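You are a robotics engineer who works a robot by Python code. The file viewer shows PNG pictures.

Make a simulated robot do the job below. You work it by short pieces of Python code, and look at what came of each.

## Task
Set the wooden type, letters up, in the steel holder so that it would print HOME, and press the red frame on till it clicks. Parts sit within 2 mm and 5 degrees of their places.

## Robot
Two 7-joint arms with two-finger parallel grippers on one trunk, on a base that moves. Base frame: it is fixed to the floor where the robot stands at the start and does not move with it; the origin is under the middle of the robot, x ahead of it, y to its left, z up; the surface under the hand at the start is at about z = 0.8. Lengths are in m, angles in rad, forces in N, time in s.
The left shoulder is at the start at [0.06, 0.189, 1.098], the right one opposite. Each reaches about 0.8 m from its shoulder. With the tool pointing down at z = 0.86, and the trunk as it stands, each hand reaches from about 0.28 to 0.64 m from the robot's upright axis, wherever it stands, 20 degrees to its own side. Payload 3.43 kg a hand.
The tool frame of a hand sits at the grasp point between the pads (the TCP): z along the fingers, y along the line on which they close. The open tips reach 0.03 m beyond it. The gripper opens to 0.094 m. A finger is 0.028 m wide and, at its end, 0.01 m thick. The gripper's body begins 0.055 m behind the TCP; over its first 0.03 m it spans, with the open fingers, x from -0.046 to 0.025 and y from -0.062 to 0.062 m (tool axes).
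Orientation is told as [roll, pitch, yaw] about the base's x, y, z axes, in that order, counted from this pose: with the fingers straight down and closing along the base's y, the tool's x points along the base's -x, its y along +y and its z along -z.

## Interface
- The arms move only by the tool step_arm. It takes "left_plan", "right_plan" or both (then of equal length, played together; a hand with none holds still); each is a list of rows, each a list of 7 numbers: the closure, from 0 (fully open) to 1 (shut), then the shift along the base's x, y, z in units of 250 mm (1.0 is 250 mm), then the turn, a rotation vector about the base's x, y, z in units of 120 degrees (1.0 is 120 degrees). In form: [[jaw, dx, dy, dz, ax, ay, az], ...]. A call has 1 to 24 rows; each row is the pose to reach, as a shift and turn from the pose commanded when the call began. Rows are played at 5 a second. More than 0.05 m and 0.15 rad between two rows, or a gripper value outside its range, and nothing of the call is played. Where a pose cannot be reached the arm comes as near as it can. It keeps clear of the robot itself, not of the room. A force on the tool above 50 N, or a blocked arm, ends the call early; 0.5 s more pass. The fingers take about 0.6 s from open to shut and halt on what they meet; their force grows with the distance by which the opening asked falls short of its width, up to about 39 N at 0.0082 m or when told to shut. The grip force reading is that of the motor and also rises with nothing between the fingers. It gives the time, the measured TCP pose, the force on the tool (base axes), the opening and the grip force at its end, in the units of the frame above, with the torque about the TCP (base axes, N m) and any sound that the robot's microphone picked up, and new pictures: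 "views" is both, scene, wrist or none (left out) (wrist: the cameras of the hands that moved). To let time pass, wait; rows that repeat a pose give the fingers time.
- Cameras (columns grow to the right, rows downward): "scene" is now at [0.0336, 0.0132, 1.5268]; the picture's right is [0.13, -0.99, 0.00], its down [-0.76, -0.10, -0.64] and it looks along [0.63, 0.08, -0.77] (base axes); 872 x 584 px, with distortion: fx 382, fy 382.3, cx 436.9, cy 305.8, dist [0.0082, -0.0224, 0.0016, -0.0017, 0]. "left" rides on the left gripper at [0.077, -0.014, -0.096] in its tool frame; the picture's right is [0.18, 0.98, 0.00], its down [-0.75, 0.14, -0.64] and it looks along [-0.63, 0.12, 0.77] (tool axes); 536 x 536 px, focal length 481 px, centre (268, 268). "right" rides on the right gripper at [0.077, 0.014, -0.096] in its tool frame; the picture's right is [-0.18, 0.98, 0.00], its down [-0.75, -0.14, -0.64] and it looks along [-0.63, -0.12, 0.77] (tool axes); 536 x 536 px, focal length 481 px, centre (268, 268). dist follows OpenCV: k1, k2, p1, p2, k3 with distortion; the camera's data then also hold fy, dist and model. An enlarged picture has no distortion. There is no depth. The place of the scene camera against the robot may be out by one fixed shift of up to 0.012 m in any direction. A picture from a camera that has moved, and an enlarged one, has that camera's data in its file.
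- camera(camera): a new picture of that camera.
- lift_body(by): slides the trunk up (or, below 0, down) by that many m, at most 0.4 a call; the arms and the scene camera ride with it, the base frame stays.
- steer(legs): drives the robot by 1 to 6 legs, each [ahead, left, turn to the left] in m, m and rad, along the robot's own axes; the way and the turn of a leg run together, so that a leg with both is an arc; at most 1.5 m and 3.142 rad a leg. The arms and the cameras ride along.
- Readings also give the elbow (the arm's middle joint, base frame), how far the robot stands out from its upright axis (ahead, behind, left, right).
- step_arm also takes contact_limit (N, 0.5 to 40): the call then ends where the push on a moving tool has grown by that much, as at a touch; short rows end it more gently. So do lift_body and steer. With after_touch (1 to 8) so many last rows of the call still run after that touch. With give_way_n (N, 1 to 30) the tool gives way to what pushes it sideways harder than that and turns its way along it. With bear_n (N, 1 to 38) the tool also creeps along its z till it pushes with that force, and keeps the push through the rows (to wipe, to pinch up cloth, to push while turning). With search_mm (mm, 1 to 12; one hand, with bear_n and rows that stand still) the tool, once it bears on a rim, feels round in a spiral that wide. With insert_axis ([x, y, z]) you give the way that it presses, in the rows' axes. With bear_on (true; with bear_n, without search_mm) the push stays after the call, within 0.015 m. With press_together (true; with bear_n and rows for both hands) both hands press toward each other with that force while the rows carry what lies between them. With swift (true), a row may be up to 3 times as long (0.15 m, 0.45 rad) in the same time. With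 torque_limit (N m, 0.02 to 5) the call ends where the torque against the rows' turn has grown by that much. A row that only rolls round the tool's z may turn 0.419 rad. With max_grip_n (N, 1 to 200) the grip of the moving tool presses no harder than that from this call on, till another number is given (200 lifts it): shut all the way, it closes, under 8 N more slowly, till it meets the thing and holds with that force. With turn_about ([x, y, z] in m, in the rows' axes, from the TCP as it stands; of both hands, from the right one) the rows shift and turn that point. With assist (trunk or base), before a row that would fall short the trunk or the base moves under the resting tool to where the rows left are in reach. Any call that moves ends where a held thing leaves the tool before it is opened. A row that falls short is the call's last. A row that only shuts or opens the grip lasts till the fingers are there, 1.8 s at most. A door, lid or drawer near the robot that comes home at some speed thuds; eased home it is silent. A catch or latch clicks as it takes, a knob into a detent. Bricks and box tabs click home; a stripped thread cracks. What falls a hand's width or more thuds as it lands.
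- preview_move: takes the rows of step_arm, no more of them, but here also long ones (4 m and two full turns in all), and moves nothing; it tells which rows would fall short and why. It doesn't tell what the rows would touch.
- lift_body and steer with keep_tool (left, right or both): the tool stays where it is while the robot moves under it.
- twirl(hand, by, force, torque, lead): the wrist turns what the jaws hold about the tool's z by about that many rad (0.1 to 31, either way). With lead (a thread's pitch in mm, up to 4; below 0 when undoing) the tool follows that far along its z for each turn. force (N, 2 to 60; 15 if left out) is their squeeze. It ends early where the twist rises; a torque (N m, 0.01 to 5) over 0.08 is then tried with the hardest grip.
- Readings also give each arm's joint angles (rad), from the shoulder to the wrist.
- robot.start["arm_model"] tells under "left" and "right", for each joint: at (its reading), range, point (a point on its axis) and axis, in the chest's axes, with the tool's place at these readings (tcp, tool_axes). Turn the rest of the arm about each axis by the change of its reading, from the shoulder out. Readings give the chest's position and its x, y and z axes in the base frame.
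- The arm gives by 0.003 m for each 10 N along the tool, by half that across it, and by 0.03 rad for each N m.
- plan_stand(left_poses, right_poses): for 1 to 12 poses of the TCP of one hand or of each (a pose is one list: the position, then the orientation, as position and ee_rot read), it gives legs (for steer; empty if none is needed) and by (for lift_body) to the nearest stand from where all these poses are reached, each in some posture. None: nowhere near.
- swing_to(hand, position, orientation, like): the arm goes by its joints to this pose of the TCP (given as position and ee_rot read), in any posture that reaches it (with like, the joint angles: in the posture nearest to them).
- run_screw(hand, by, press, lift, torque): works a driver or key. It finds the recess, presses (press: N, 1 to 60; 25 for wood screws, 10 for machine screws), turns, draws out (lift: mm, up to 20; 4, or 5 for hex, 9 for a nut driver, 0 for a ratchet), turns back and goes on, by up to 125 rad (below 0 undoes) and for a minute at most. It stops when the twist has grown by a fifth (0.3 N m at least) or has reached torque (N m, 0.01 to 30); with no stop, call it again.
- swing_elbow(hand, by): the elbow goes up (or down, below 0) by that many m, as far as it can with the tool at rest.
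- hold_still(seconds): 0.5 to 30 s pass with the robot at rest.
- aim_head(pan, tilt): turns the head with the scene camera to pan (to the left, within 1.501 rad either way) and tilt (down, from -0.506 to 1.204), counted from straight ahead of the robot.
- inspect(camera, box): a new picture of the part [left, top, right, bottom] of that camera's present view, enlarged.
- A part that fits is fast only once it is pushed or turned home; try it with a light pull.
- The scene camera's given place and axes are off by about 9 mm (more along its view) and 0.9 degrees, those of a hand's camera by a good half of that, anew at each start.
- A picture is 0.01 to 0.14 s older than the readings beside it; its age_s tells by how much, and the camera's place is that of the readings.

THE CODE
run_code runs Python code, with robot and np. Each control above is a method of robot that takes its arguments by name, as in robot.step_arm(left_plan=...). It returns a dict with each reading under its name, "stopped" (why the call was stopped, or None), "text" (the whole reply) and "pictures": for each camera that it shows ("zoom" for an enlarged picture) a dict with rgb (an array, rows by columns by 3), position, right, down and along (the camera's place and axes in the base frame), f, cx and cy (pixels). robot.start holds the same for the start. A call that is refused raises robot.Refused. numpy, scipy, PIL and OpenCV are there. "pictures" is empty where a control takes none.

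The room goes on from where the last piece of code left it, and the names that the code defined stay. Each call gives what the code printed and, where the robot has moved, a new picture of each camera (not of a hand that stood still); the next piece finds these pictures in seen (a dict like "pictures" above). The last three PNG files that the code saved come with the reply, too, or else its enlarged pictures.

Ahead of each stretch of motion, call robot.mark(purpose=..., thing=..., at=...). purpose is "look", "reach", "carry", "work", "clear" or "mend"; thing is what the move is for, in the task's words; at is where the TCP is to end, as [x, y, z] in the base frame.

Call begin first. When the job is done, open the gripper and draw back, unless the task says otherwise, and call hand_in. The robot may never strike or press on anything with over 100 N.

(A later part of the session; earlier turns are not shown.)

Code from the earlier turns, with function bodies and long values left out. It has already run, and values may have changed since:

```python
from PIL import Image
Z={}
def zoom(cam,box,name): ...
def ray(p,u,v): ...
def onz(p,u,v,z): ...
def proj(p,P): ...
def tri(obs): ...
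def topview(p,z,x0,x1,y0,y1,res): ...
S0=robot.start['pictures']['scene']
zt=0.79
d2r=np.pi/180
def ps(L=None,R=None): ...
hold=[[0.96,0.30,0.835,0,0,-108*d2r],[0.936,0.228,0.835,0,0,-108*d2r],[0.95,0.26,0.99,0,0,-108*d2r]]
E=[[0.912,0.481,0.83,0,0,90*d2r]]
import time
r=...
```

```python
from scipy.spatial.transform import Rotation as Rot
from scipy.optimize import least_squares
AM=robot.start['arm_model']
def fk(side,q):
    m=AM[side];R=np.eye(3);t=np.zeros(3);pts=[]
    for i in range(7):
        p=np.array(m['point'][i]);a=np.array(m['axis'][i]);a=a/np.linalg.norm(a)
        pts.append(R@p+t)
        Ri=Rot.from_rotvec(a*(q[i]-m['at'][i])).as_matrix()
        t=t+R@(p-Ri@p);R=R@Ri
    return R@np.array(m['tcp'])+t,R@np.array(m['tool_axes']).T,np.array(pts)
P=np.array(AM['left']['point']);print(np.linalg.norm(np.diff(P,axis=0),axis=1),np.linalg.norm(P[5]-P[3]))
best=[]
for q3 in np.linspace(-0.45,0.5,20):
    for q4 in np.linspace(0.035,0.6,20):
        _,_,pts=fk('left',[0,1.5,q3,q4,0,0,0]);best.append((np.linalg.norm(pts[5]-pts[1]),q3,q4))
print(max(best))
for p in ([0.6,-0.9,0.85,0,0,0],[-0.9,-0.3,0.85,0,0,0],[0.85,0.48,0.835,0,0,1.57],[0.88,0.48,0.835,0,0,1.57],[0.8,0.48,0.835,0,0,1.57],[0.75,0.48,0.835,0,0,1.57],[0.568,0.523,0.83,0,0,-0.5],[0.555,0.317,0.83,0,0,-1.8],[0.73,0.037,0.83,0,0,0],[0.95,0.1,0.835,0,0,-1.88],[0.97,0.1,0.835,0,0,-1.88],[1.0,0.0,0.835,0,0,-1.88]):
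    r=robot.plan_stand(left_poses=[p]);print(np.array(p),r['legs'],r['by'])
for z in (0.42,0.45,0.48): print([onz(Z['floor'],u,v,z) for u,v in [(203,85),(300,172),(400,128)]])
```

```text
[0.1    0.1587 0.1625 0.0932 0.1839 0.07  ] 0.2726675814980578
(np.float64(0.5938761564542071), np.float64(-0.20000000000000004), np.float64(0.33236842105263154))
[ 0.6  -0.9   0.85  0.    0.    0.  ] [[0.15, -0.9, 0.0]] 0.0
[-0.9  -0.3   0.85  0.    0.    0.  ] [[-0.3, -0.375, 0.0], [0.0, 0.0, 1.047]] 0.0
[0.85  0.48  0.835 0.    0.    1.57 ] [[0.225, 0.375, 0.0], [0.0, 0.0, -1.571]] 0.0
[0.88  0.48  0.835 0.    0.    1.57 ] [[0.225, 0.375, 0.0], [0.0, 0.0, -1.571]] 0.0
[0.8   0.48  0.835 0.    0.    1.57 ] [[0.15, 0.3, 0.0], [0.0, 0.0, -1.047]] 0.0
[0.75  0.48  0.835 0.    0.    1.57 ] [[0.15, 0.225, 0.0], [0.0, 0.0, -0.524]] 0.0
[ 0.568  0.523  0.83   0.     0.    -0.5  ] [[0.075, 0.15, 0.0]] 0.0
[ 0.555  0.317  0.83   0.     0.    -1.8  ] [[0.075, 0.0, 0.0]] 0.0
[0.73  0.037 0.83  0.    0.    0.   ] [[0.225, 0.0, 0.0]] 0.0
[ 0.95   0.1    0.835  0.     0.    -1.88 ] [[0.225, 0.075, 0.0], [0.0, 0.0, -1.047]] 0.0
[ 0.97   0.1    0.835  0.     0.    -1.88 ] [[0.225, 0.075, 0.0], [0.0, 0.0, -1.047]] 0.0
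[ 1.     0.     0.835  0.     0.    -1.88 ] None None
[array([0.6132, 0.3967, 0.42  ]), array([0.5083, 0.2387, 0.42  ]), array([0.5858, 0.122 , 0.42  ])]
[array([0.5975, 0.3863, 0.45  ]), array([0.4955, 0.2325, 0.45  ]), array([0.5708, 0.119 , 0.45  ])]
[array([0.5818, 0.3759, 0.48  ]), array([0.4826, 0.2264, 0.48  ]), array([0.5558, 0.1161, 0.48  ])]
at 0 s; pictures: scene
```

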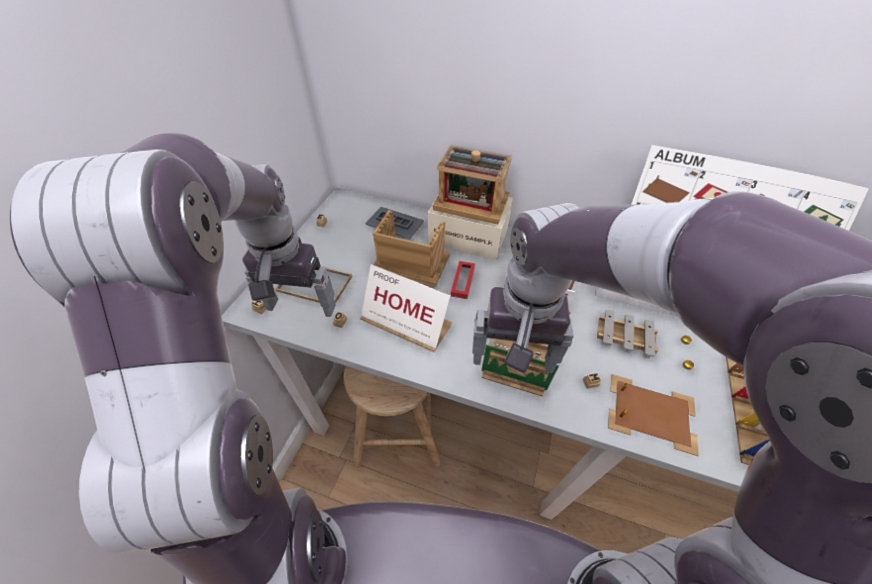

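```python
R0=np.diag([-1.,1,-1])
def Rz(a): return Rot.from_euler('z',a).as_matrix()
def toolR(e): return Rot.from_euler('xyz',e).as_matrix()@R0
def hd(v): return np.degrees(np.arctan2(v[1],v[0]))
ztop=0.813
def quad(p,uv,z):
    Q=np.array([onz(p,u,v,z) for u,v in uv])
    n=len(Q)
    print('c',Q.mean(0),[(round(1000*np.linalg.norm(Q[(i+1)%n]-Q[i]),1),round(hd(Q[(i+1)%n]-Q[i]),1)) for i in range(n)]);return Q
quad(Z['Ol'],[(341,283),(226,246),(174,370),(287,406)],ztop)
quad(Z['O'],[(342,290),(428,312),(482,220),(398,198)],ztop)
quad(Z['M'],[(1248-872,808-583),(1384-872,785-583),(1430-872,873-583),(1302-872,898-583)],ztop)
quad(Z['E'],[(358,279),(430,289),(465,230)],ztop)
quad(Z['H'],[(1186-872,263),(1278-872,305),(1340-872,245)],ztop)
quad(Z['Ol'],[(367,228),(219,180),(155,335)],ztop-0.011)

LAST=dict(robot.start)
CMD={'p':np.array(robot.start['left_position'],float),'R':Rot.from_euler('xyz',robot.start['left_ee_rot']),'jaw':0.0}
def jaw_of(gap): return float(np.clip(1-gap/0.094,0,1))
def plan_path(way,yaw=None,gap=None,vmax=0.04,wmax=0.14,rot_span=(0,1),jaw_span=(0,1),blend=0.03,nmin=2,Rgoal=None):
    """smooth path from the commanded pose through way points; returns absolute poses"""
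    pts=np.array([CMD['p']]+[np.array(w,float) for w in way])
    # round the corners
    dense=[pts[0]]
    for i in range(1,len(pts)-1):
        a,b,c=pts[i-1],pts[i],pts[i+1]
        r1=min(blend,0.5*np.linalg.norm(b-a));r2=min(blend,0.5*np.linalg.norm(c-b))
        p0=b+(a-b)/np.linalg.norm(a-b)*r1;p2=b+(c-b)/np.linalg.norm(c-b)*r2
        for t in np.linspace(0,1,12): dense.append((1-t)**2*p0+2*t*(1-t)*b+t*t*p2)
    dense.append(pts[-1]);dense=np.array(dense)
    s=np.r_[0,np.cumsum(np.linalg.norm(np.diff(dense,axis=0),axis=1)+1e-9)];L=s[-1]
    Rg=Rgoal if Rgoal is not None else (CMD['R'] if yaw is None else Rot.from_euler('z',yaw))
    y0=CMD.get('yaw',0.0);y1=y0 if yaw is None else yaw
    res=(Rg*(Rot.from_euler('z',y1-y0)*CMD['R']).inv()).as_rotvec()
    j0=CMD['jaw'];j1=j0 if gap is None else jaw_of(gap)
    u=np.linspace(0,1,801)
    fr=np.clip((u-rot_span[0])/(rot_span[1]-rot_span[0]),0,1)
    ang=abs(y1-y0)+np.linalg.norm(res)
    cost=np.r_[0,np.cumsum(np.maximum(np.diff(u)*L/vmax,np.diff(fr)*ang/wmax)+1e-9)]
    T=cost[-1];n=max(nmin,int(np.ceil(T+1.2)))
    w=np.ones(n)
    if n>=3: w[0]=w[-1]=0.5
    if n>=6: w[-1]=0.4;w[-2]=0.9
    c=np.cumsum(w)/w.sum()*T
    out=[]
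    for ck in c:
        uk=np.interp(ck,cost,u);f=np.interp(uk,u,fr)
        p=np.array([np.interp(uk*L,s,dense[:,k]) for k in range(3)])
        R=Rot.from_rotvec(res*f)*Rot.from_euler('z',(y1-y0)*f)*CMD['R']
        fj=np.clip((uk-jaw_span[0])/(jaw_span[1]-jaw_span[0]),0,1)
        out.append((j0+(j1-j0)*fj,p,R,y0+(y1-y0)*f))
    return out
def rows_of(poses):
    rows=[]
    for j,p,R,y in poses:
        rv=(R*CMD['R'].inv()).as_rotvec()
        dy=y-CMD.get('yaw',0.0)
        if abs(dy)>2.5 and rv[2]*dy<0: a=np.linalg.norm(rv);rv=-rv/a*(2*np.pi-a)
        rows.append([float(j)]+list(map(float,(p-CMD['p'])/0.25))+list(map(float,rv/(2*np.pi/3))))
    return rows
def show(r):
    print({k:r[k] for k in ('time','stopped','left_position','left_ee_rot','left_contact_force','left_torque','left_finger_gap','left_grip_force','left_joint angles','chest position') if k in r})
    for l in r['text'].split('\n'):
        if not l.startswith(('left_','right_','time','chest','head','trunk','robot x','stands')): print('  >',l)
def play(poses,**kw):
    global LAST
    for i in range(0,len(poses),24):
        ch=poses[i:i+24]
        r=robot.step_arm(left_plan=rows_of(ch),**kw);LAST=r
        if r['stopped']:
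            CMD['p']=np.array(r['left_position'],float);show(r);print('STOPPED');return r
        CMD['jaw'],CMD['p'],CMD['R'],CMD['yaw']=ch[-1]
    show(r);print('  err mm',1000*(np.array(r['left_position'])-CMD['p']));return r
def prev(poses):
    r=robot.preview_move(left_plan=rows_of(poses[:24]));print(len(poses),r['text'])
CMD['yaw']=0.0
pp=plan_path([[0.48,0.311,1.0]],yaw=-102*d2r,gap=0.045);prev(pp)
prev(plan_path([[0.56,0.318,0.9],[0.56,0.318,0.83]],yaw=-102*d2r,gap=0.045))
```

```text
c [0.5656 0.3183 0.813 ] [(np.float64(17.0), np.float64(-100.2)), (np.float64(22.3), np.float64(-10.5)), (np.float64(17.3), np.float64(79.3)), (np.float64(22.5), np.float64(170.2))]
c [0.5585 0.3183 0.813 ] [(np.float64(17.2), np.float64(-99.4)), (np.float64(22.3), np.float64(-9.3)), (np.float64(17.1), np.float64(80.0)), (np.float64(22.5), np.float64(170.5))]
c [ 0.4717 -0.2619  0.813 ] [(np.float64(23.7), np.float64(-72.0)), (np.float64(16.4), np.float64(-161.5)), (np.float64(22.3), np.float64(109.3)), (np.float64(17.0), np.float64(23.3))]
c [0.9135 0.4811 0.813 ] [(np.float64(17.7), np.float64(-94.3)), (np.float64(22.3), np.float64(-2.5)), (np.float64(28.1), np.float64(138.4))]
c [0.5676 0.5246 0.813 ] [(np.float64(22.8), np.float64(-109.0)), (np.float64(16.4), np.float64(-18.8)), (np.float64(28.0), np.float64(106.8))]
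c [0.5599 0.3155 0.802 ] [(np.float64(22.2), np.float64(-100.0)), (np.float64(28.1), np.float64(-10.7)), (np.float64(36.0), np.float64(131.2))]
14 every row is in reach
14 every row is in reach
at 0 s; pictures: scene
```

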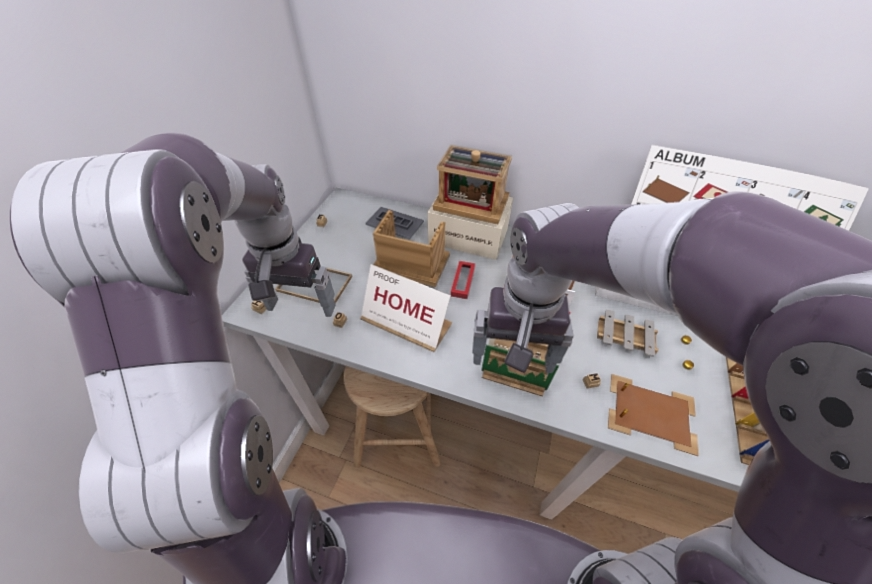

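```python
L0=robot.start['pictures']['left']
ct,_=tri([(Z['z2'],631,134),(L0,133,375)]);cb,_=tri([(Z['z2'],597,332),(L0,191,217)])
print(ct,cb)
Oc=np.array([0.5622,0.3186,0.813]);Rt=toolR([0,0,-100*d2r])
for P in (ct,cb): print('in tool',Rt.T@(P-(Oc+[0,0,0.021])))
def height(p,ub,vb,ut,vt,z0):
    B=onz(p,ub,vb,z0);o,d=ray(p,ut,vt)
    s=((B-o)[:2]@d[:2])/(d[:2]@d[:2]);return B,o+s*d
zt=0.787
print('box base',height(Z['z1'],574,457,576,438,zt))
print('box wall',height(Z['z1'],562,419,563,296,zt+0.02))
print('pedestal',height(Z['sample'],500,504,512,380,zt))
```

```text
[0.6393 0.2484 0.918 ] [0.5816 0.2709 0.7979]
in tool [-0.0557  0.0881 -0.084 ]
in tool [-0.0436  0.0274  0.0361]
box base (array([0.704, 0.106, 0.787]), array([0.7041, 0.1047, 0.8057]))
box wall (array([0.719 , 0.1161, 0.807 ]), array([0.7192, 0.1147, 0.9157]))
pedestal (array([ 0.8316, -0.0488,  0.787 ]), array([ 0.832 , -0.0433,  0.8985]))
at 0 s; pictures: none, as the robot has not moved
```

```python
robot.mark(purpose="reach",thing="wooden type O",at=[0.562,0.318,0.835])
r=play(plan_path([[0.475,0.311,0.99]],yaw=-100*d2r,gap=0.045),views='both')
V={}
V['a']=r
```

```text
{'time': 4.1, 'stopped': None, 'left_position': [0.4732, 0.3095, 0.9914], 'left_ee_rot': [0.004, -0.002, -1.745], 'left_contact_force': [0.5, 0.1, 0.3], 'left_torque': [-0.01, 0.01, 0.0], 'left_finger_gap': 0.0442, 'left_grip_force': 0.1, 'left_joint angles': [0.286, 0.419, 0.298, 1.529, 0.003, 0.89, -2.033], 'chest position': [0.0023, -0.0005, 1.098]}
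  > left joints allow a turn about the tool's z of: [0.873, -4.887]
  err mm [-1.8 -1.5  1.4]
at 4 s; pictures: scene, left
```

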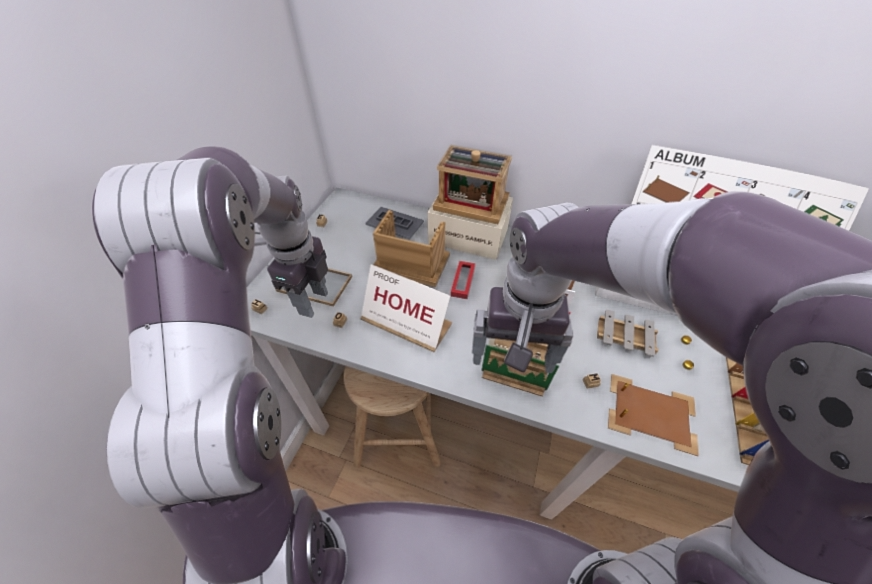

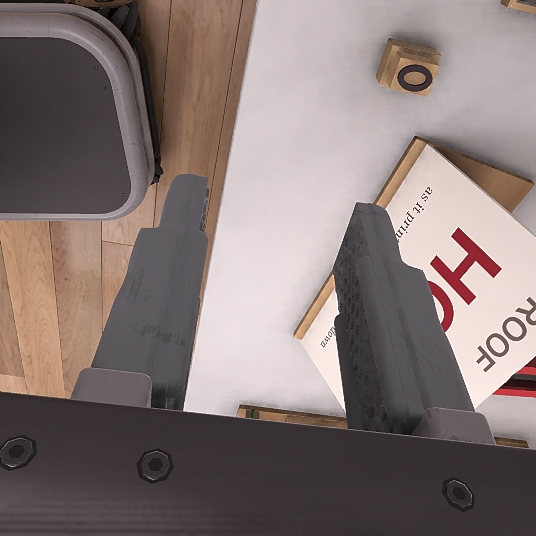

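```python
print(LAST['text'])
La=seen['left']
zoom('scene',[238,291,283,321],'H2')
zoom('left',[0,0,240,240],'base')
zoom('left',[362,20,457,115],'Oa')
for z in (0.0,0.08,0.2,0.25,0.3,0.35):
    print(z,[onz(La,u,v,z)[:2] for u,v in [(0,10),(70,10),(120,35),(140,90),(152,170),(140,205),(100,221),(0,221),(162,172),(138,5)]])
```

```text
time: 4.1
left_position: [0.4732, 0.3095, 0.9914]
left_ee_rot: [0.004, -0.002, -1.745]
left_contact_force: [0.5, 0.1, 0.3]
left_torque: [-0.01, 0.01, 0.0]
left_finger_gap: 0.0442
left_grip_force: 0.1
left_joint angles: [0.286, 0.419, 0.298, 1.529, 0.003, 0.89, -2.033]
left_elbow: [0.2479, 0.2439, 1.3368]
right_position: [0.346, -0.0577, 1.0679]
right_ee_rot: [-0.001, 0.001, 0.0]
right_contact_force: [0.0, 0.9, -0.3]
right_torque: [-0.03, 0.03, 0.02]
right_finger_gap: 0.0941
right_grip_force: 0.0
right_joint angles: [-0.431, 0.037, 0.175, 1.983, 0.0, 0.948, 0.431]
right_elbow: [0.1247, -0.157, 1.4053]
left joints allow a turn about the tool's z of: [0.873, -4.887]
trunk travel left (down, up): [-0.67, 0.32]
robot x, y, heading: [0.0042, 0.0032, 0.003]
stands out: [0.524, 0.23, 0.414, 0.275]
chest position: [0.0023, -0.0005, 1.098]
chest axes: [[1.0, 0.0, -0.0013], [0.0, 1.0, -0.0006], [0.0013, 0.0006, 1.0]]
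head pan, tilt: [0.134, 0.876]
H2 (583, 872, 3) {'position': array([0.0339, 0.0133, 1.5268]), 'right': array([ 0.1333, -0.9911,  0.0005]), 'down': array([-0.7626, -0.1028, -0.6386]), 'along': array([ 0.633 ,  0.0848, -0.7695]), 'f': 4952.4, 'cx': 2715.9, 'cy': 291.0, 'age_s': 0.018}
base (536, 536, 3) {'position': array([0.4735, 0.3875, 1.0867]), 'right': array([0.9999, 0.0107, 0.0035]), 'down': array([ 0.006 , -0.7657,  0.6432]), 'along': array([ 0.0095, -0.6431, -0.7657]), 'f': 1074.9, 'cx': 598.5, 'cy': 598.5, 'age_s': 0.041}
Oa (536, 536, 3) {'position': array([0.4735, 0.3875, 1.0867]), 'right': array([0.9999, 0.0107, 0.0035]), 'down': array([ 0.006 , -0.7657,  0.6432]), 'along': array([ 0.0095, -0.6431, -0.7657]), 'f': 2715.5, 'cx': -530.4, 'cy': 1399.2, 'age_s': 0.041}
0.0 [array([-0.0643,  0.1544]), array([0.0776, 0.1558]), array([0.1702, 0.1096]), array([ 0.1937, -0.0049]), array([ 0.1917, -0.2055]), array([ 0.145 , -0.3095]), array([ 0.0281, -0.3617]), array([-0.2434, -0.364 ]), array([ 0.2161, -0.2109]), array([0.2171, 0.1663])]
0.08 [array([-0.0247,  0.1716]), array([0.1068, 0.1729]), array([0.1926, 0.1301]), array([0.2143, 0.0239]), array([ 0.2125, -0.1619]), array([ 0.1692, -0.2582]), array([ 0.0609, -0.3066]), array([-0.1906, -0.3087]), array([ 0.2351, -0.1669]), array([0.2359, 0.1826])]
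0.2 [array([0.0347, 0.1973]), array([0.1505, 0.1985]), array([0.2261, 0.1607]), array([0.2452, 0.0673]), array([ 0.2436, -0.0964]), array([ 0.2054, -0.1812]), array([ 0.11  , -0.2238]), array([-0.1115, -0.2257]), array([ 0.2635, -0.1008]), array([0.2643, 0.207 ])]
0.25 [array([0.0595, 0.208 ]), array([0.1687, 0.2091]), array([0.24  , 0.1735]), array([0.2581, 0.0853]), array([ 0.2566, -0.0691]), array([ 0.2206, -0.1492]), array([ 0.1305, -0.1894]), array([-0.0785, -0.1911]), array([ 0.2753, -0.0733]), array([0.2761, 0.2172])]
0.3 [array([0.0842, 0.2188]), array([0.1869, 0.2198]), array([0.254 , 0.1863]), array([0.2709, 0.1034]), array([ 0.2695, -0.0418]), array([ 0.2357, -0.1171]), array([ 0.151 , -0.1549]), array([-0.0455, -0.1565]), array([ 0.2872, -0.0457]), array([0.2879, 0.2274])]
0.35 [array([0.1089, 0.2295]), array([0.2051, 0.2304]), array([0.2679, 0.1991]), array([0.2838, 0.1214]), array([ 0.2825, -0.0145]), array([ 0.2508, -0.085 ]), array([ 0.1715, -0.1204]), array([-0.0125, -0.1219]), array([ 0.299 , -0.0182]), array([0.2997, 0.2376])]
at 4 s; pictures: H2.png, base.png, Oa.png
```

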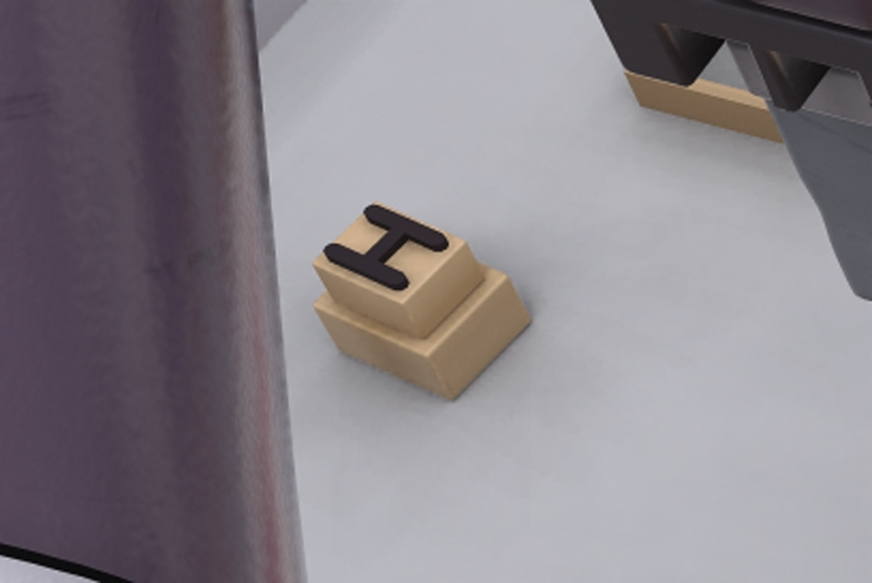

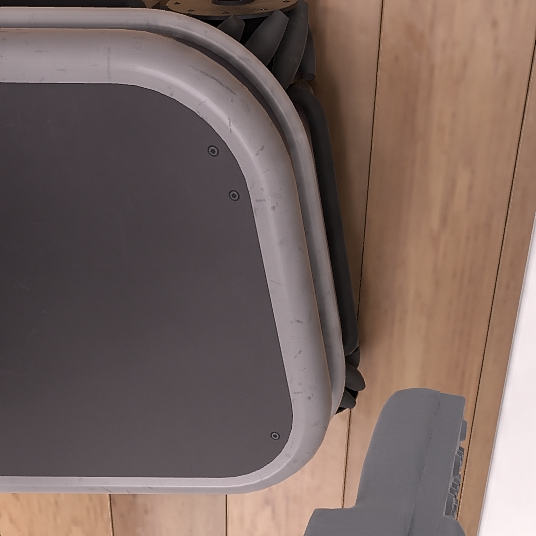

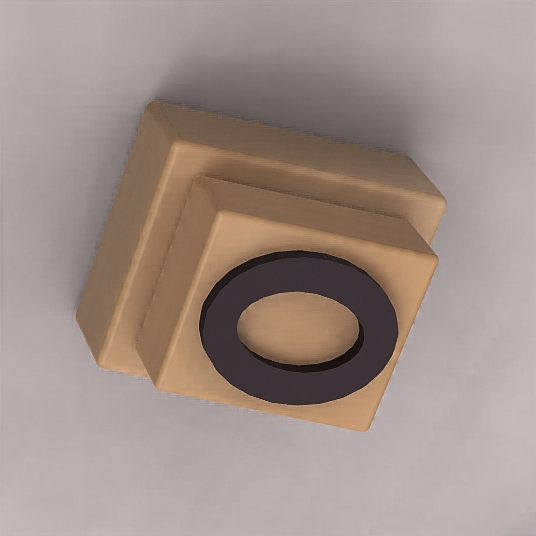

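```python
zoom('left',[130,160,240,270],'fa1')
zoom('left',[325,190,435,300],'fa2')
quad(Z['Oa'],[(219,209),(439,257),(367,432),(156,390)],ztop)
quad(Z['H2'],[(313,263),(406,305),(467,241),(377,202)],ztop)
for a,b in [((341,283),(219,209)),((287,406),(439,257)),((174,370),(367,432)),((226,246),(156,390))]:
    print(tri([(Z['Ol'],*a),(Z['Oa'],*b)]))
sh=np.array([0.0611,0.1877])
for d in (0.55,0.56,0.57,0.58,0.59):
    q=sh+d*np.array([np.cos(0.3),np.sin(0.3)])
    print(d,end=' ');prev(plan_path([[q[0],q[1],0.95],[q[0],q[1],0.835]]))
```

```text
fa1 (536, 536, 3) {'position': array([0.4735, 0.3875, 1.0867]), 'right': array([0.9999, 0.0107, 0.0035]), 'down': array([ 0.006 , -0.7657,  0.6432]), 'along': array([ 0.0095, -0.6431, -0.7657]), 'f': 2345.2, 'cx': 672.4, 'cy': 526.3, 'age_s': 0.041}
fa2 (536, 536, 3) {'position': array([0.4735, 0.3875, 1.0867]), 'right': array([0.9999, 0.0107, 0.0035]), 'down': array([ 0.006 , -0.7657,  0.6432]), 'along': array([ 0.0095, -0.6431, -0.7657]), 'f': 2345.2, 'cx': -277.7, 'cy': 380.1, 'age_s': 0.041}
c [0.557  0.2971 0.813 ] [(np.float64(22.7), np.float64(-10.8)), (np.float64(17.5), np.float64(-100.5)), (np.float64(22.5), np.float64(169.7)), (np.float64(17.6), np.float64(80.0))]
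c [0.5718 0.5275 0.813 ] [(np.float64(23.0), np.float64(-108.8)), (np.float64(17.1), np.float64(-16.0)), (np.float64(22.2), np.float64(71.7)), (np.float64(16.9), np.float64(161.4))]
(array([0.5339, 0.322 , 0.8527]), [0.003528273553903057, 0.003528273553903128])
(array([0.5524, 0.3187, 0.8541]), [0.0034073523971690977, 0.0034073523971689342])
(array([0.55  , 0.3039, 0.8536]), [0.003343162144657248, 0.0033431621446572235])
(array([0.5312, 0.3073, 0.853 ]), [0.003557526587078098, 0.003557526587078094])
0.55 8 left hand would fall short: row 3, 4, 5, 6 (row 3: joint 6 at its end (1 is at the shoulder); short by 0.022 m and 0.0 rad; another posture of the arm reaches the last pose; with assist the robot looks for a place from which the rows are in reach)
0.56 8 left hand would fall short: row 3, 4, 5, 6, 7, 8 (row 3: joint 6 at its end (1 is at the shoulder); short by 0.028 m and 0.0 rad; the last pose is in reach with the trunk moved by 0.05 m; with assist the robot looks for a place from which the rows are in reach)
0.57 8 left hand would fall short: row 3, 4, 5, 6, 7, 8 (row 3: joint 6 at its end (1 is at the shoulder); short by 0.033 m and 0.0 rad; no clear posture reaches the last pose from here; it does with the base 0.1 m ahead and 0.0 to the left; it does with the tool turned by [0.262, -0.052, 0.0] rad about the base axes; with assist the robot looks for a place from which the rows are in reach)
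0.58 8 left hand would fall short: row 3, 4, 5, 6, 7, 8 (row 3: joint 6 at its end (1 is at the shoulder); short by 0.039 m and 0.0 rad; no clear posture reaches the last pose from here; it does with the base 0.1 m ahead and 0.0 to the left; it does with the tool turned by [0.157, -0.209, 0.0] rad about the base axes; with assist the robot looks for a place from which the rows are in reach)
0.59 8 left hand would fall short: row 2, 3, 4, 5, 6, 7, 8 (row 2: joint 6 at its end (1 is at the shoulder); short by 0.004 m and 0.0 rad; no clear posture reaches the last pose from here; it does with the base 0.1 m ahead and 0.0 to the left; it does with the tool turned by [0.157, -0.209, 0.0] rad about the base axes; with assist the robot looks for a place from which the rows are in reach)
at 4 s; pictures: scene, fa1.png, fa2.png
```

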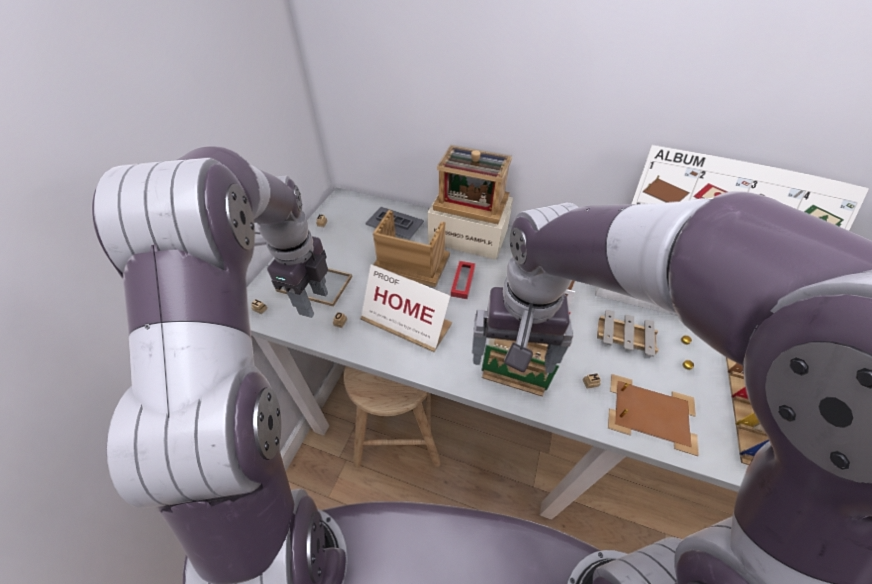

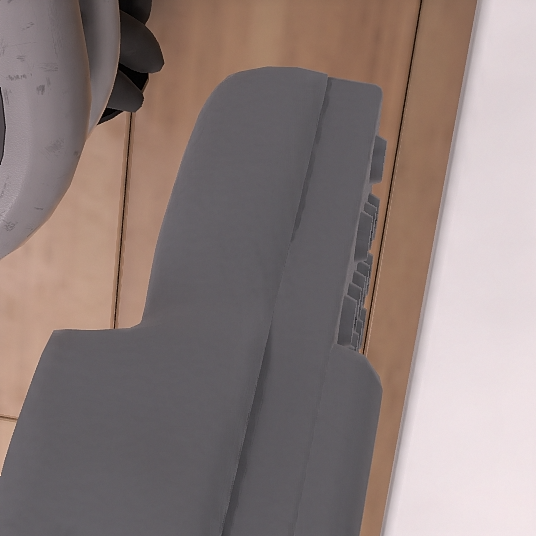

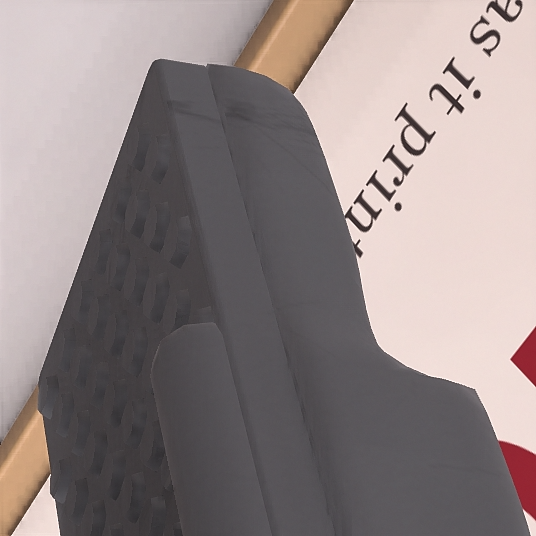

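```python
def camR(p): 
    M=np.stack([p['right'],p['down'],p['along']],1);U,_,Vt=np.linalg.svd(M);return U@Vt
# nominal mount in the tool frame
def nominal(p,r):
    Rt=toolR(r['left_ee_rot']);return Rt.T@(np.array(p['position'])-np.array(r['left_position'])),Rt.T@camR(p)
print(nominal(L0,robot.start));print(nominal(La,V['a']))
tn,Rn=nominal(La,V['a'])
def pin(p,Xc): return np.array([p['cx']+p['f']*Xc[0]/Xc[2],p['cy']+p['f']*Xc[1]/Xc[2]])
for nm,p,g in (('fa1',Z['fa1'],-0.0221),('fa2',Z['fa2'],0.0221),('L0',L0,-0.047),('L0',L0,0.047)):
    print(nm,pin(p,Rn.T@(np.array([0.014,g,0.03])-tn)),pin(p,Rn.T@(np.array([-0.014,g,0.03])-tn)))
def crop(p,box,k,name):
    im=Image.fromarray(p['rgb']).crop(box);im=im.resize((im.width*k,im.height*k),Image.BICUBIC);im.save(name+'.png');return np.array(im)
a=crop(L0,(70,140,220,290),5,'c1');b=crop(L0,(380,190,530,340),5,'c2')
Image.fromarray(np.hstack([a,b])).save('c12.png')
zoom('left',[380,110,536,266],'carda')
zoom('left',[270,290,366,386],'cardb')
```

```text
(array([ 0.0758, -0.0142, -0.0976]), array([[ 0.1856, -0.754 , -0.6301],
       [ 0.9826,  0.1421,  0.1194],
       [-0.0005, -0.6413,  0.7673]]))
(array([ 0.0767, -0.0128, -0.0955]), array([[ 0.1838, -0.7544, -0.6302],
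       [ 0.983 ,  0.1412,  0.1178],
       [ 0.0001, -0.6411,  0.7674]]))
fa1 [313.6381 -74.0015] [275.9562 320.601 ]
fa2 [105.0113 -93.3042] [-14.4541 274.0518]
L0 [103.353  129.2243] [106.2151 213.6363]
L0 [427.3845 184.6798] [394.4279 257.1729]
carda (536, 536, 3) {'position': array([0.4735, 0.3875, 1.0867]), 'right': array([0.9999, 0.0107, 0.0035]), 'down': array([ 0.006 , -0.7657,  0.6432]), 'along': array([ 0.0095, -0.6431, -0.7657]), 'f': 1653.6, 'cx': -384.8, 'cy': 542.9, 'age_s': 0.041}
cardb (536, 536, 3) {'position': array([0.4735, 0.3875, 1.0867]), 'right': array([0.9999, 0.0107, 0.0035]), 'down': array([ 0.006 , -0.7657,  0.6432]), 'along': array([ 0.0095, -0.6431, -0.7657]), 'f': 2687.2, 'cx': -11.2, 'cy': -122.8, 'age_s': 0.041}
at 4 s; pictures: c12.png, carda.png, cardb.png
```

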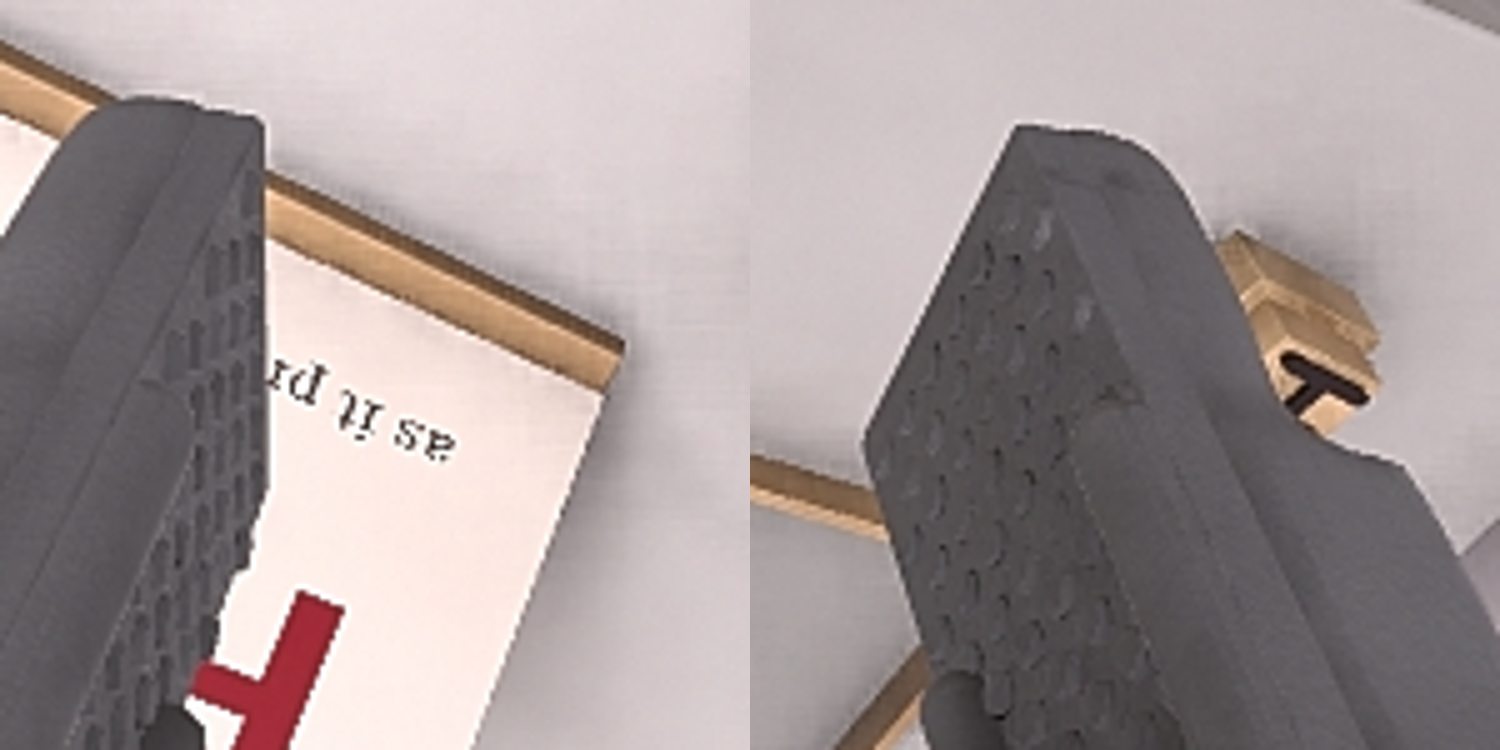

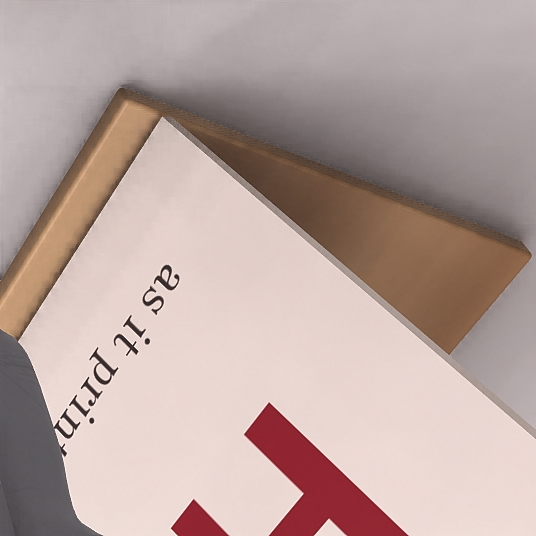

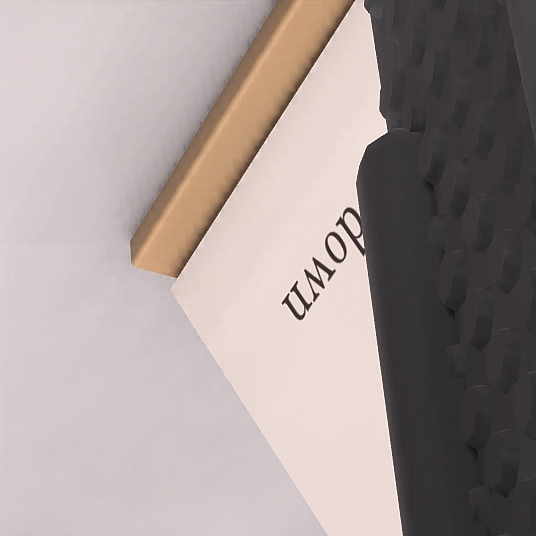

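```python
tn=np.array([0.077,-0.014,-0.096])
Rn=Rot.from_matrix(np.array([nominal(L0,robot.start)[1],nominal(La,V['a'])[1]])).mean().as_matrix()
def toolpose(p):
    Rt=camR(p)@Rn.T;return np.array(p['position'])-Rt@tn,Rt
OBS={}  # name -> list of (kind,pic,u,v,sigma)
def ob(n,kind,p,u,v,s=1.5): OBS.setdefault(n,[]).append((kind,p,u,v,s))
for n,a,b,c in [('O1',(341,283),(219,209),(342,290)),('O2',(287,406),(439,257),(398,198)),('O3',(174,370),(367,432),(482,220)),('O4',(226,246),(156,390),(428,312))]:
    ob(n,'L',Z['Ol'],*a,2);ob(n,'L',Z['Oa'],*b,2);ob(n,'S',Z['O'],*c,2.5)
ob('cb','L',L0,70+604/5,140+397/5,0.5);ob('cb','L',Z['carda'],162,117);ob('cb','S',Z['card'],183,352)
ob('h1','L',L0,70+346/5,140+606/5,0.5);ob('h1','L',Z['carda'],269,402);ob('h1','S',Z['card'],254,263)
ob('h2','L',L0,70+298/5,140+589/5,0.5);ob('h2','L',Z['carda'],244,434);ob('h2','S',Z['card'],270,270)
ob('ct','L',L0,133,375,0.8);ob('ct','S',Z['card'],235,55)
ob('cr','L',Z['cardb'],171,289,2);ob('cr','S',Z['card'],614,542)
FOBS=[(Z['fa1'],383,88,1,-0.0221,4),(Z['fa2'],155,58,1,0.0221,4),(Z['fa2'],39,382,-1,0.0221,8),
      (L0,70+264/5,140+118/5,1,-0.04695,1),(L0,380+267/5,190+125/5,1,0.04695,1),(L0,380+111/5,190+440/5,-1,0.04695,1.2),(L0,70+269/5,140+495/5,-1,-0.04695,1.5)]
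def camL(p,x):
    T,Rt=toolpose(p);return T+Rt@(tn+x[:3]),Rt@Rn@Rot.from_rotvec(x[3:6]).as_matrix()
def camS(p,x):
    Rc=camR(p);return np.array(p['position'])+Rc@x[6:9],Rc@Rot.from_rotvec(x[9:12]).as_matrix()
def vkey(p): return tuple(np.round(p['position'],4))
def BA(verbose=True,extra=None):
    global XC,PT,FG
    names=list(OBS)
    views=sorted({vkey(o[1]) for n in names for o in OBS[n] if o[0]=='L'})
    X0=[tri([(o[1],o[2],o[3]) for o in OBS[n]])[0] for n in names]
    x0=np.r_[np.zeros(12),0.013,0.0,0.03,np.ravel(X0),np.zeros(3*len(views))]
    k=15+3*len(names)
    def res(x):
        r=list(x[:3]/0.006)+list(x[3:6]/0.007)+list(x[6:9]/0.008)+list(x[9:12]/0.01)+[(x[12]-0.013)/0.002,x[13]/0.001,(x[14]-0.03)/0.001]+list(x[k:]/0.0005)
        Rc=Rn@Rot.from_rotvec(x[3:6]).as_matrix()
        for p,u,v,sx,g,s in FOBS:
            r+=list((pin(p,Rc.T@(np.array([sx*x[12],g+np.sign(g)*x[13],x[14]])-tn-x[:3]))-[u,v])/s)
        for i,n in enumerate(names):
            X=x[15+3*i:18+3*i]
            for kind,p,u,v,s in OBS[n]:
                C,R=camL(p,x) if kind=='L' else camS(p,x)
                if kind=='L': j=views.index(vkey(p));C=C+x[k+3*j:k+3*j+3]
                r+=list((pin(p,R.T@(X-C))-[u,v])/s)
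        if extra: r+=extra({n:x[15+3*i:18+3*i] for i,n in enumerate(names)})
        return np.array(r)
    s=least_squares(res,x0,x_scale=0.001)
    sd=np.sqrt(np.diag(np.linalg.inv(s.jac.T@s.jac)))
    XC=s.x[:12];FG=s.x[12:15];PT={n:s.x[15+3*i:18+3*i] for i,n in enumerate(names)}
    if verbose:
        print('chi2',2*s.cost,'n',len(s.fun)-len(x0));print('L',s.x[:6],sd[:6]);print('S',s.x[6:12],sd[6:12]);print('fing',FG)
        for i,n in enumerate(names): print(n,PT[n],sd[15+3*i:18+3*i])
        print(np.round(s.fun,1))
def cal(p,kind='L'):
    C,R=camL(p,XC) if kind=='L' else camS(p,XC)
    q=dict(p);q.update(position=C,right=R[:,0],down=R[:,1],along=R[:,2]);return q
BA()
print(np.mean([PT['O%d'%i] for i in (1,2,3,4)],0))
```

```text
chi2 14.17136373900594 n 37
L [ 0.0101 -0.004  -0.0001 -0.0043 -0.0051 -0.0004] [0.001  0.0005 0.0014 0.0045 0.0029 0.0026]
S [-0.0013  0.0005  0.0018 -0.0009  0.0027  0.006 ] [0.0056 0.0057 0.0059 0.0065 0.0064 0.0039]
fing [0.0136 0.0007 0.03  ]
O1 [0.5402 0.3213 0.8259] [0.0009 0.0006 0.0029]
O2 [0.5612 0.3174 0.8265] [0.0011 0.0006 0.003 ]
O3 [0.5582 0.301  0.8264] [0.001  0.0007 0.0029]
O4 [0.5372 0.3049 0.8262] [0.0009 0.0006 0.0028]
cb [0.5706 0.265  0.8095] [0.0012 0.0009 0.0031]
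h1 [0.5853 0.233  0.8527] [0.0012 0.0011 0.0025]
h2 [0.5829 0.226  0.8528] [0.0012 0.0011 0.0025]
ct [0.6332 0.2431 0.9204] [0.0025 0.0011 0.0028]
cr [0.5018 0.0784 0.8082] [0.0009 0.002  0.0032]
[ 1.7 -0.7 -0.  -0.6 -0.7 -0.1 -0.2  0.1  0.2 -0.1  0.3  0.6  0.3  0.7
 -0.   0.5 -0.8 -0.2 -0.5  0.8  0.2  0.  -0.2  0.2  0.3  0.1  0.1  0.4
  0.4 -0.  -0.4  0.   0.5  0.1 -0.7  0.3  0.2 -0.2 -0.1  0.7 -0.2 -0.1
  0.4 -0.2 -0.1  0.2  0.2 -0.4  0.4 -0.2 -0.2 -0.1  0.3 -0.8  0.3 -0.3
 -0.5 -0.2 -0.3 -0.1 -0.3  0.2  0.1 -0.3 -0.   0.2 -0.1  0.2  0.2  0.
  0.4  0.6 -1.   0.5  0.6 -0.1 -0.1 -0.1 -0.5 -0.2 -0.5  0.1  0.1 -0.1
  0.3]
[0.5492 0.3111 0.8262]
at 4 s; pictures: none, as the robot has not moved
```

```python
robot.mark(purpose="reach",thing="wooden type O",at=[0.549,0.311,0.848])
T,_=toolpose(La);off=T-CMD['p'];print('off',off)
r=play(plan_path([np.array([0.549,0.311,0.94])-off,np.array([0.5492,0.3111,0.88])-off],blend=0.05),views='wrist')
V['b']=r;Lb=r['pictures']['left'];print(toolpose(Lb)[0],Rot.from_matrix(toolpose(Lb)[1]@R0).as_euler('xyz'))
def zat(cam,P,half,name,pic=None):
    if pic is None: pic=robot.camera(camera=cam)['pictures'][cam]
    u,v=proj(cal(pic,'L' if cam=='left' else 'S'),P)[0]
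    H,W=pic['rgb'].shape[:2];hw=half*W/H
    u=np.clip(u,hw,W-hw);v=np.clip(v,half,H-half)
    return zoom(cam,[int(round(u-hw)),int(round(v-half)),int(round(u+hw)),int(round(v+half))],name)
zat('left',[0.5492,0.3111,0.817],80,'Ob')
zat('scene',[0.5492,0.3111,0.84],30,'Os')
```

```text
off [-0.0008 -0.002   0.0009]
{'time': 5.6, 'stopped': None, 'left_position': [0.5485, 0.3127, 0.8798], 'left_ee_rot': [0.002, -0.002, -1.745], 'left_contact_force': [0.3, -0.4, -0.8], 'left_torque': [-0.02, -0.04, -0.03], 'left_finger_gap': 0.0442, 'left_grip_force': 0.1, 'left_joint angles': [0.248, 0.845, 0.274, 1.182, 0.003, 0.838, -1.995], 'chest position': [0.0027, 0.0006, 1.0977]}
  > left joints allow a turn about the tool's z of: [0.873, -4.887]
  err mm [-1.5136 -0.4038  0.6998]
[0.5483 0.3124 0.8821] [ 0.002  -0.0033 -1.7471]
Ob (536, 536, 3) {'position': array([0.5479, 0.391 , 0.9778]), 'right': array([0.9999, 0.0095, 0.0015]), 'down': array([ 0.0062, -0.7651,  0.644 ]), 'along': array([ 0.0073, -0.6439, -0.765 ]), 'f': 1612.3, 'cx': 237.8, 'cy': 579.5, 'age_s': 0.035}
Os (583, 872, 3) {'position': array([0.0344, 0.0134, 1.5268]), 'right': array([ 0.1332, -0.9911,  0.0005]), 'down': array([-0.7628, -0.1029, -0.6383]), 'along': array([ 0.6327,  0.0847, -0.7698]), 'f': 3718.3, 'cx': 1401.1, 'cy': 231.9, 'age_s': 0.044}
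at 6 s; pictures: scene, left, Ob.png, Os.png
```

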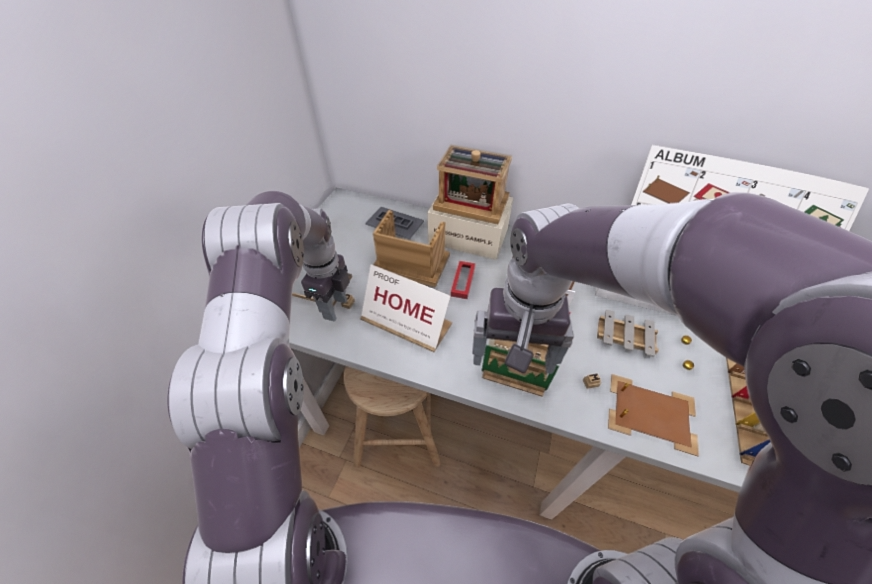

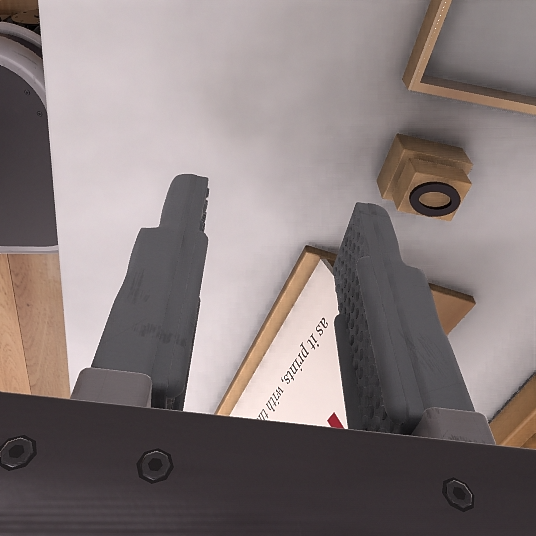

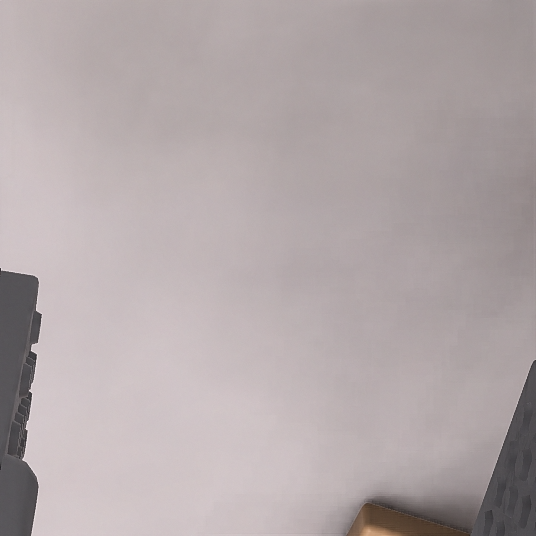

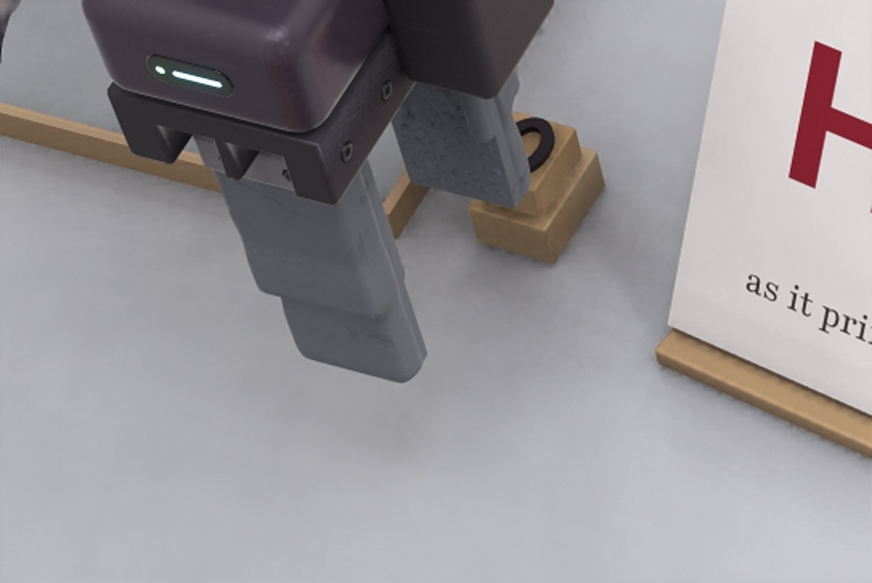

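```python
print(LAST['text'])
zoom('left',[355,110,495,250],'Ob')
zoom('left',[270,225,390,345],'cardb2')
d=np.abs(seen['scene']['rgb'].astype(int)-S0['rgb'].astype(int)).max(2)
Image.fromarray(np.clip(d*4,0,255).astype(np.uint8)).save('diff.png')
```

```text
time: 5.6
left_position: [0.5485, 0.3127, 0.8798]
left_ee_rot: [0.002, -0.002, -1.745]
left_contact_force: [0.3, -0.4, -0.8]
left_torque: [-0.02, -0.04, -0.03]
left_finger_gap: 0.0442
left_grip_force: 0.1
left_joint angles: [0.248, 0.845, 0.274, 1.182, 0.003, 0.838, -1.995]
left_elbow: [0.3313, 0.2555, 1.2398]
right_position: [0.3456, -0.0582, 1.0674]
right_ee_rot: [-0.001, 0.001, 0.0]
right_contact_force: [-0.5, 0.3, 0.2]
right_torque: [-0.01, 0.02, 0.02]
right_finger_gap: 0.0941
right_grip_force: 0.0
right_joint angles: [-0.429, 0.033, 0.175, 1.988, 0.0, 0.946, 0.429]
right_elbow: [0.1243, -0.1589, 1.4031]
left joints allow a turn about the tool's z of: [0.873, -4.887]
trunk travel left (down, up): [-0.67, 0.32]
robot x, y, heading: [0.0042, 0.0032, 0.003]
stands out: [0.6, 0.23, 0.417, 0.275]
chest position: [0.0027, 0.0006, 1.0977]
chest axes: [[1.0, 0.0, -0.0017], [0.0, 1.0, -0.0007], [0.0017, 0.0007, 1.0]]
head pan, tilt: [0.134, 0.876]
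Ob (536, 536, 3) {'position': array([0.5479, 0.391 , 0.9778]), 'right': array([0.9999, 0.0095, 0.0015]), 'down': array([ 0.0062, -0.7651,  0.644 ]), 'along': array([ 0.0073, -0.6439, -0.765 ]), 'f': 1842.6, 'cx': -333.1, 'cy': 604.9, 'age_s': 0.035}
cardb2 (536, 536, 3) {'position': array([0.5479, 0.391 , 0.9778]), 'right': array([0.9999, 0.0095, 0.0015]), 'down': array([ 0.0062, -0.7651,  0.644 ]), 'along': array([ 0.0073, -0.6439, -0.765 ]), 'f': 2149.7, 'cx': -8.9, 'cy': 192.1, 'age_s': 0.035}
at 6 s; pictures: Ob.png, cardb2.png, diff.png
```

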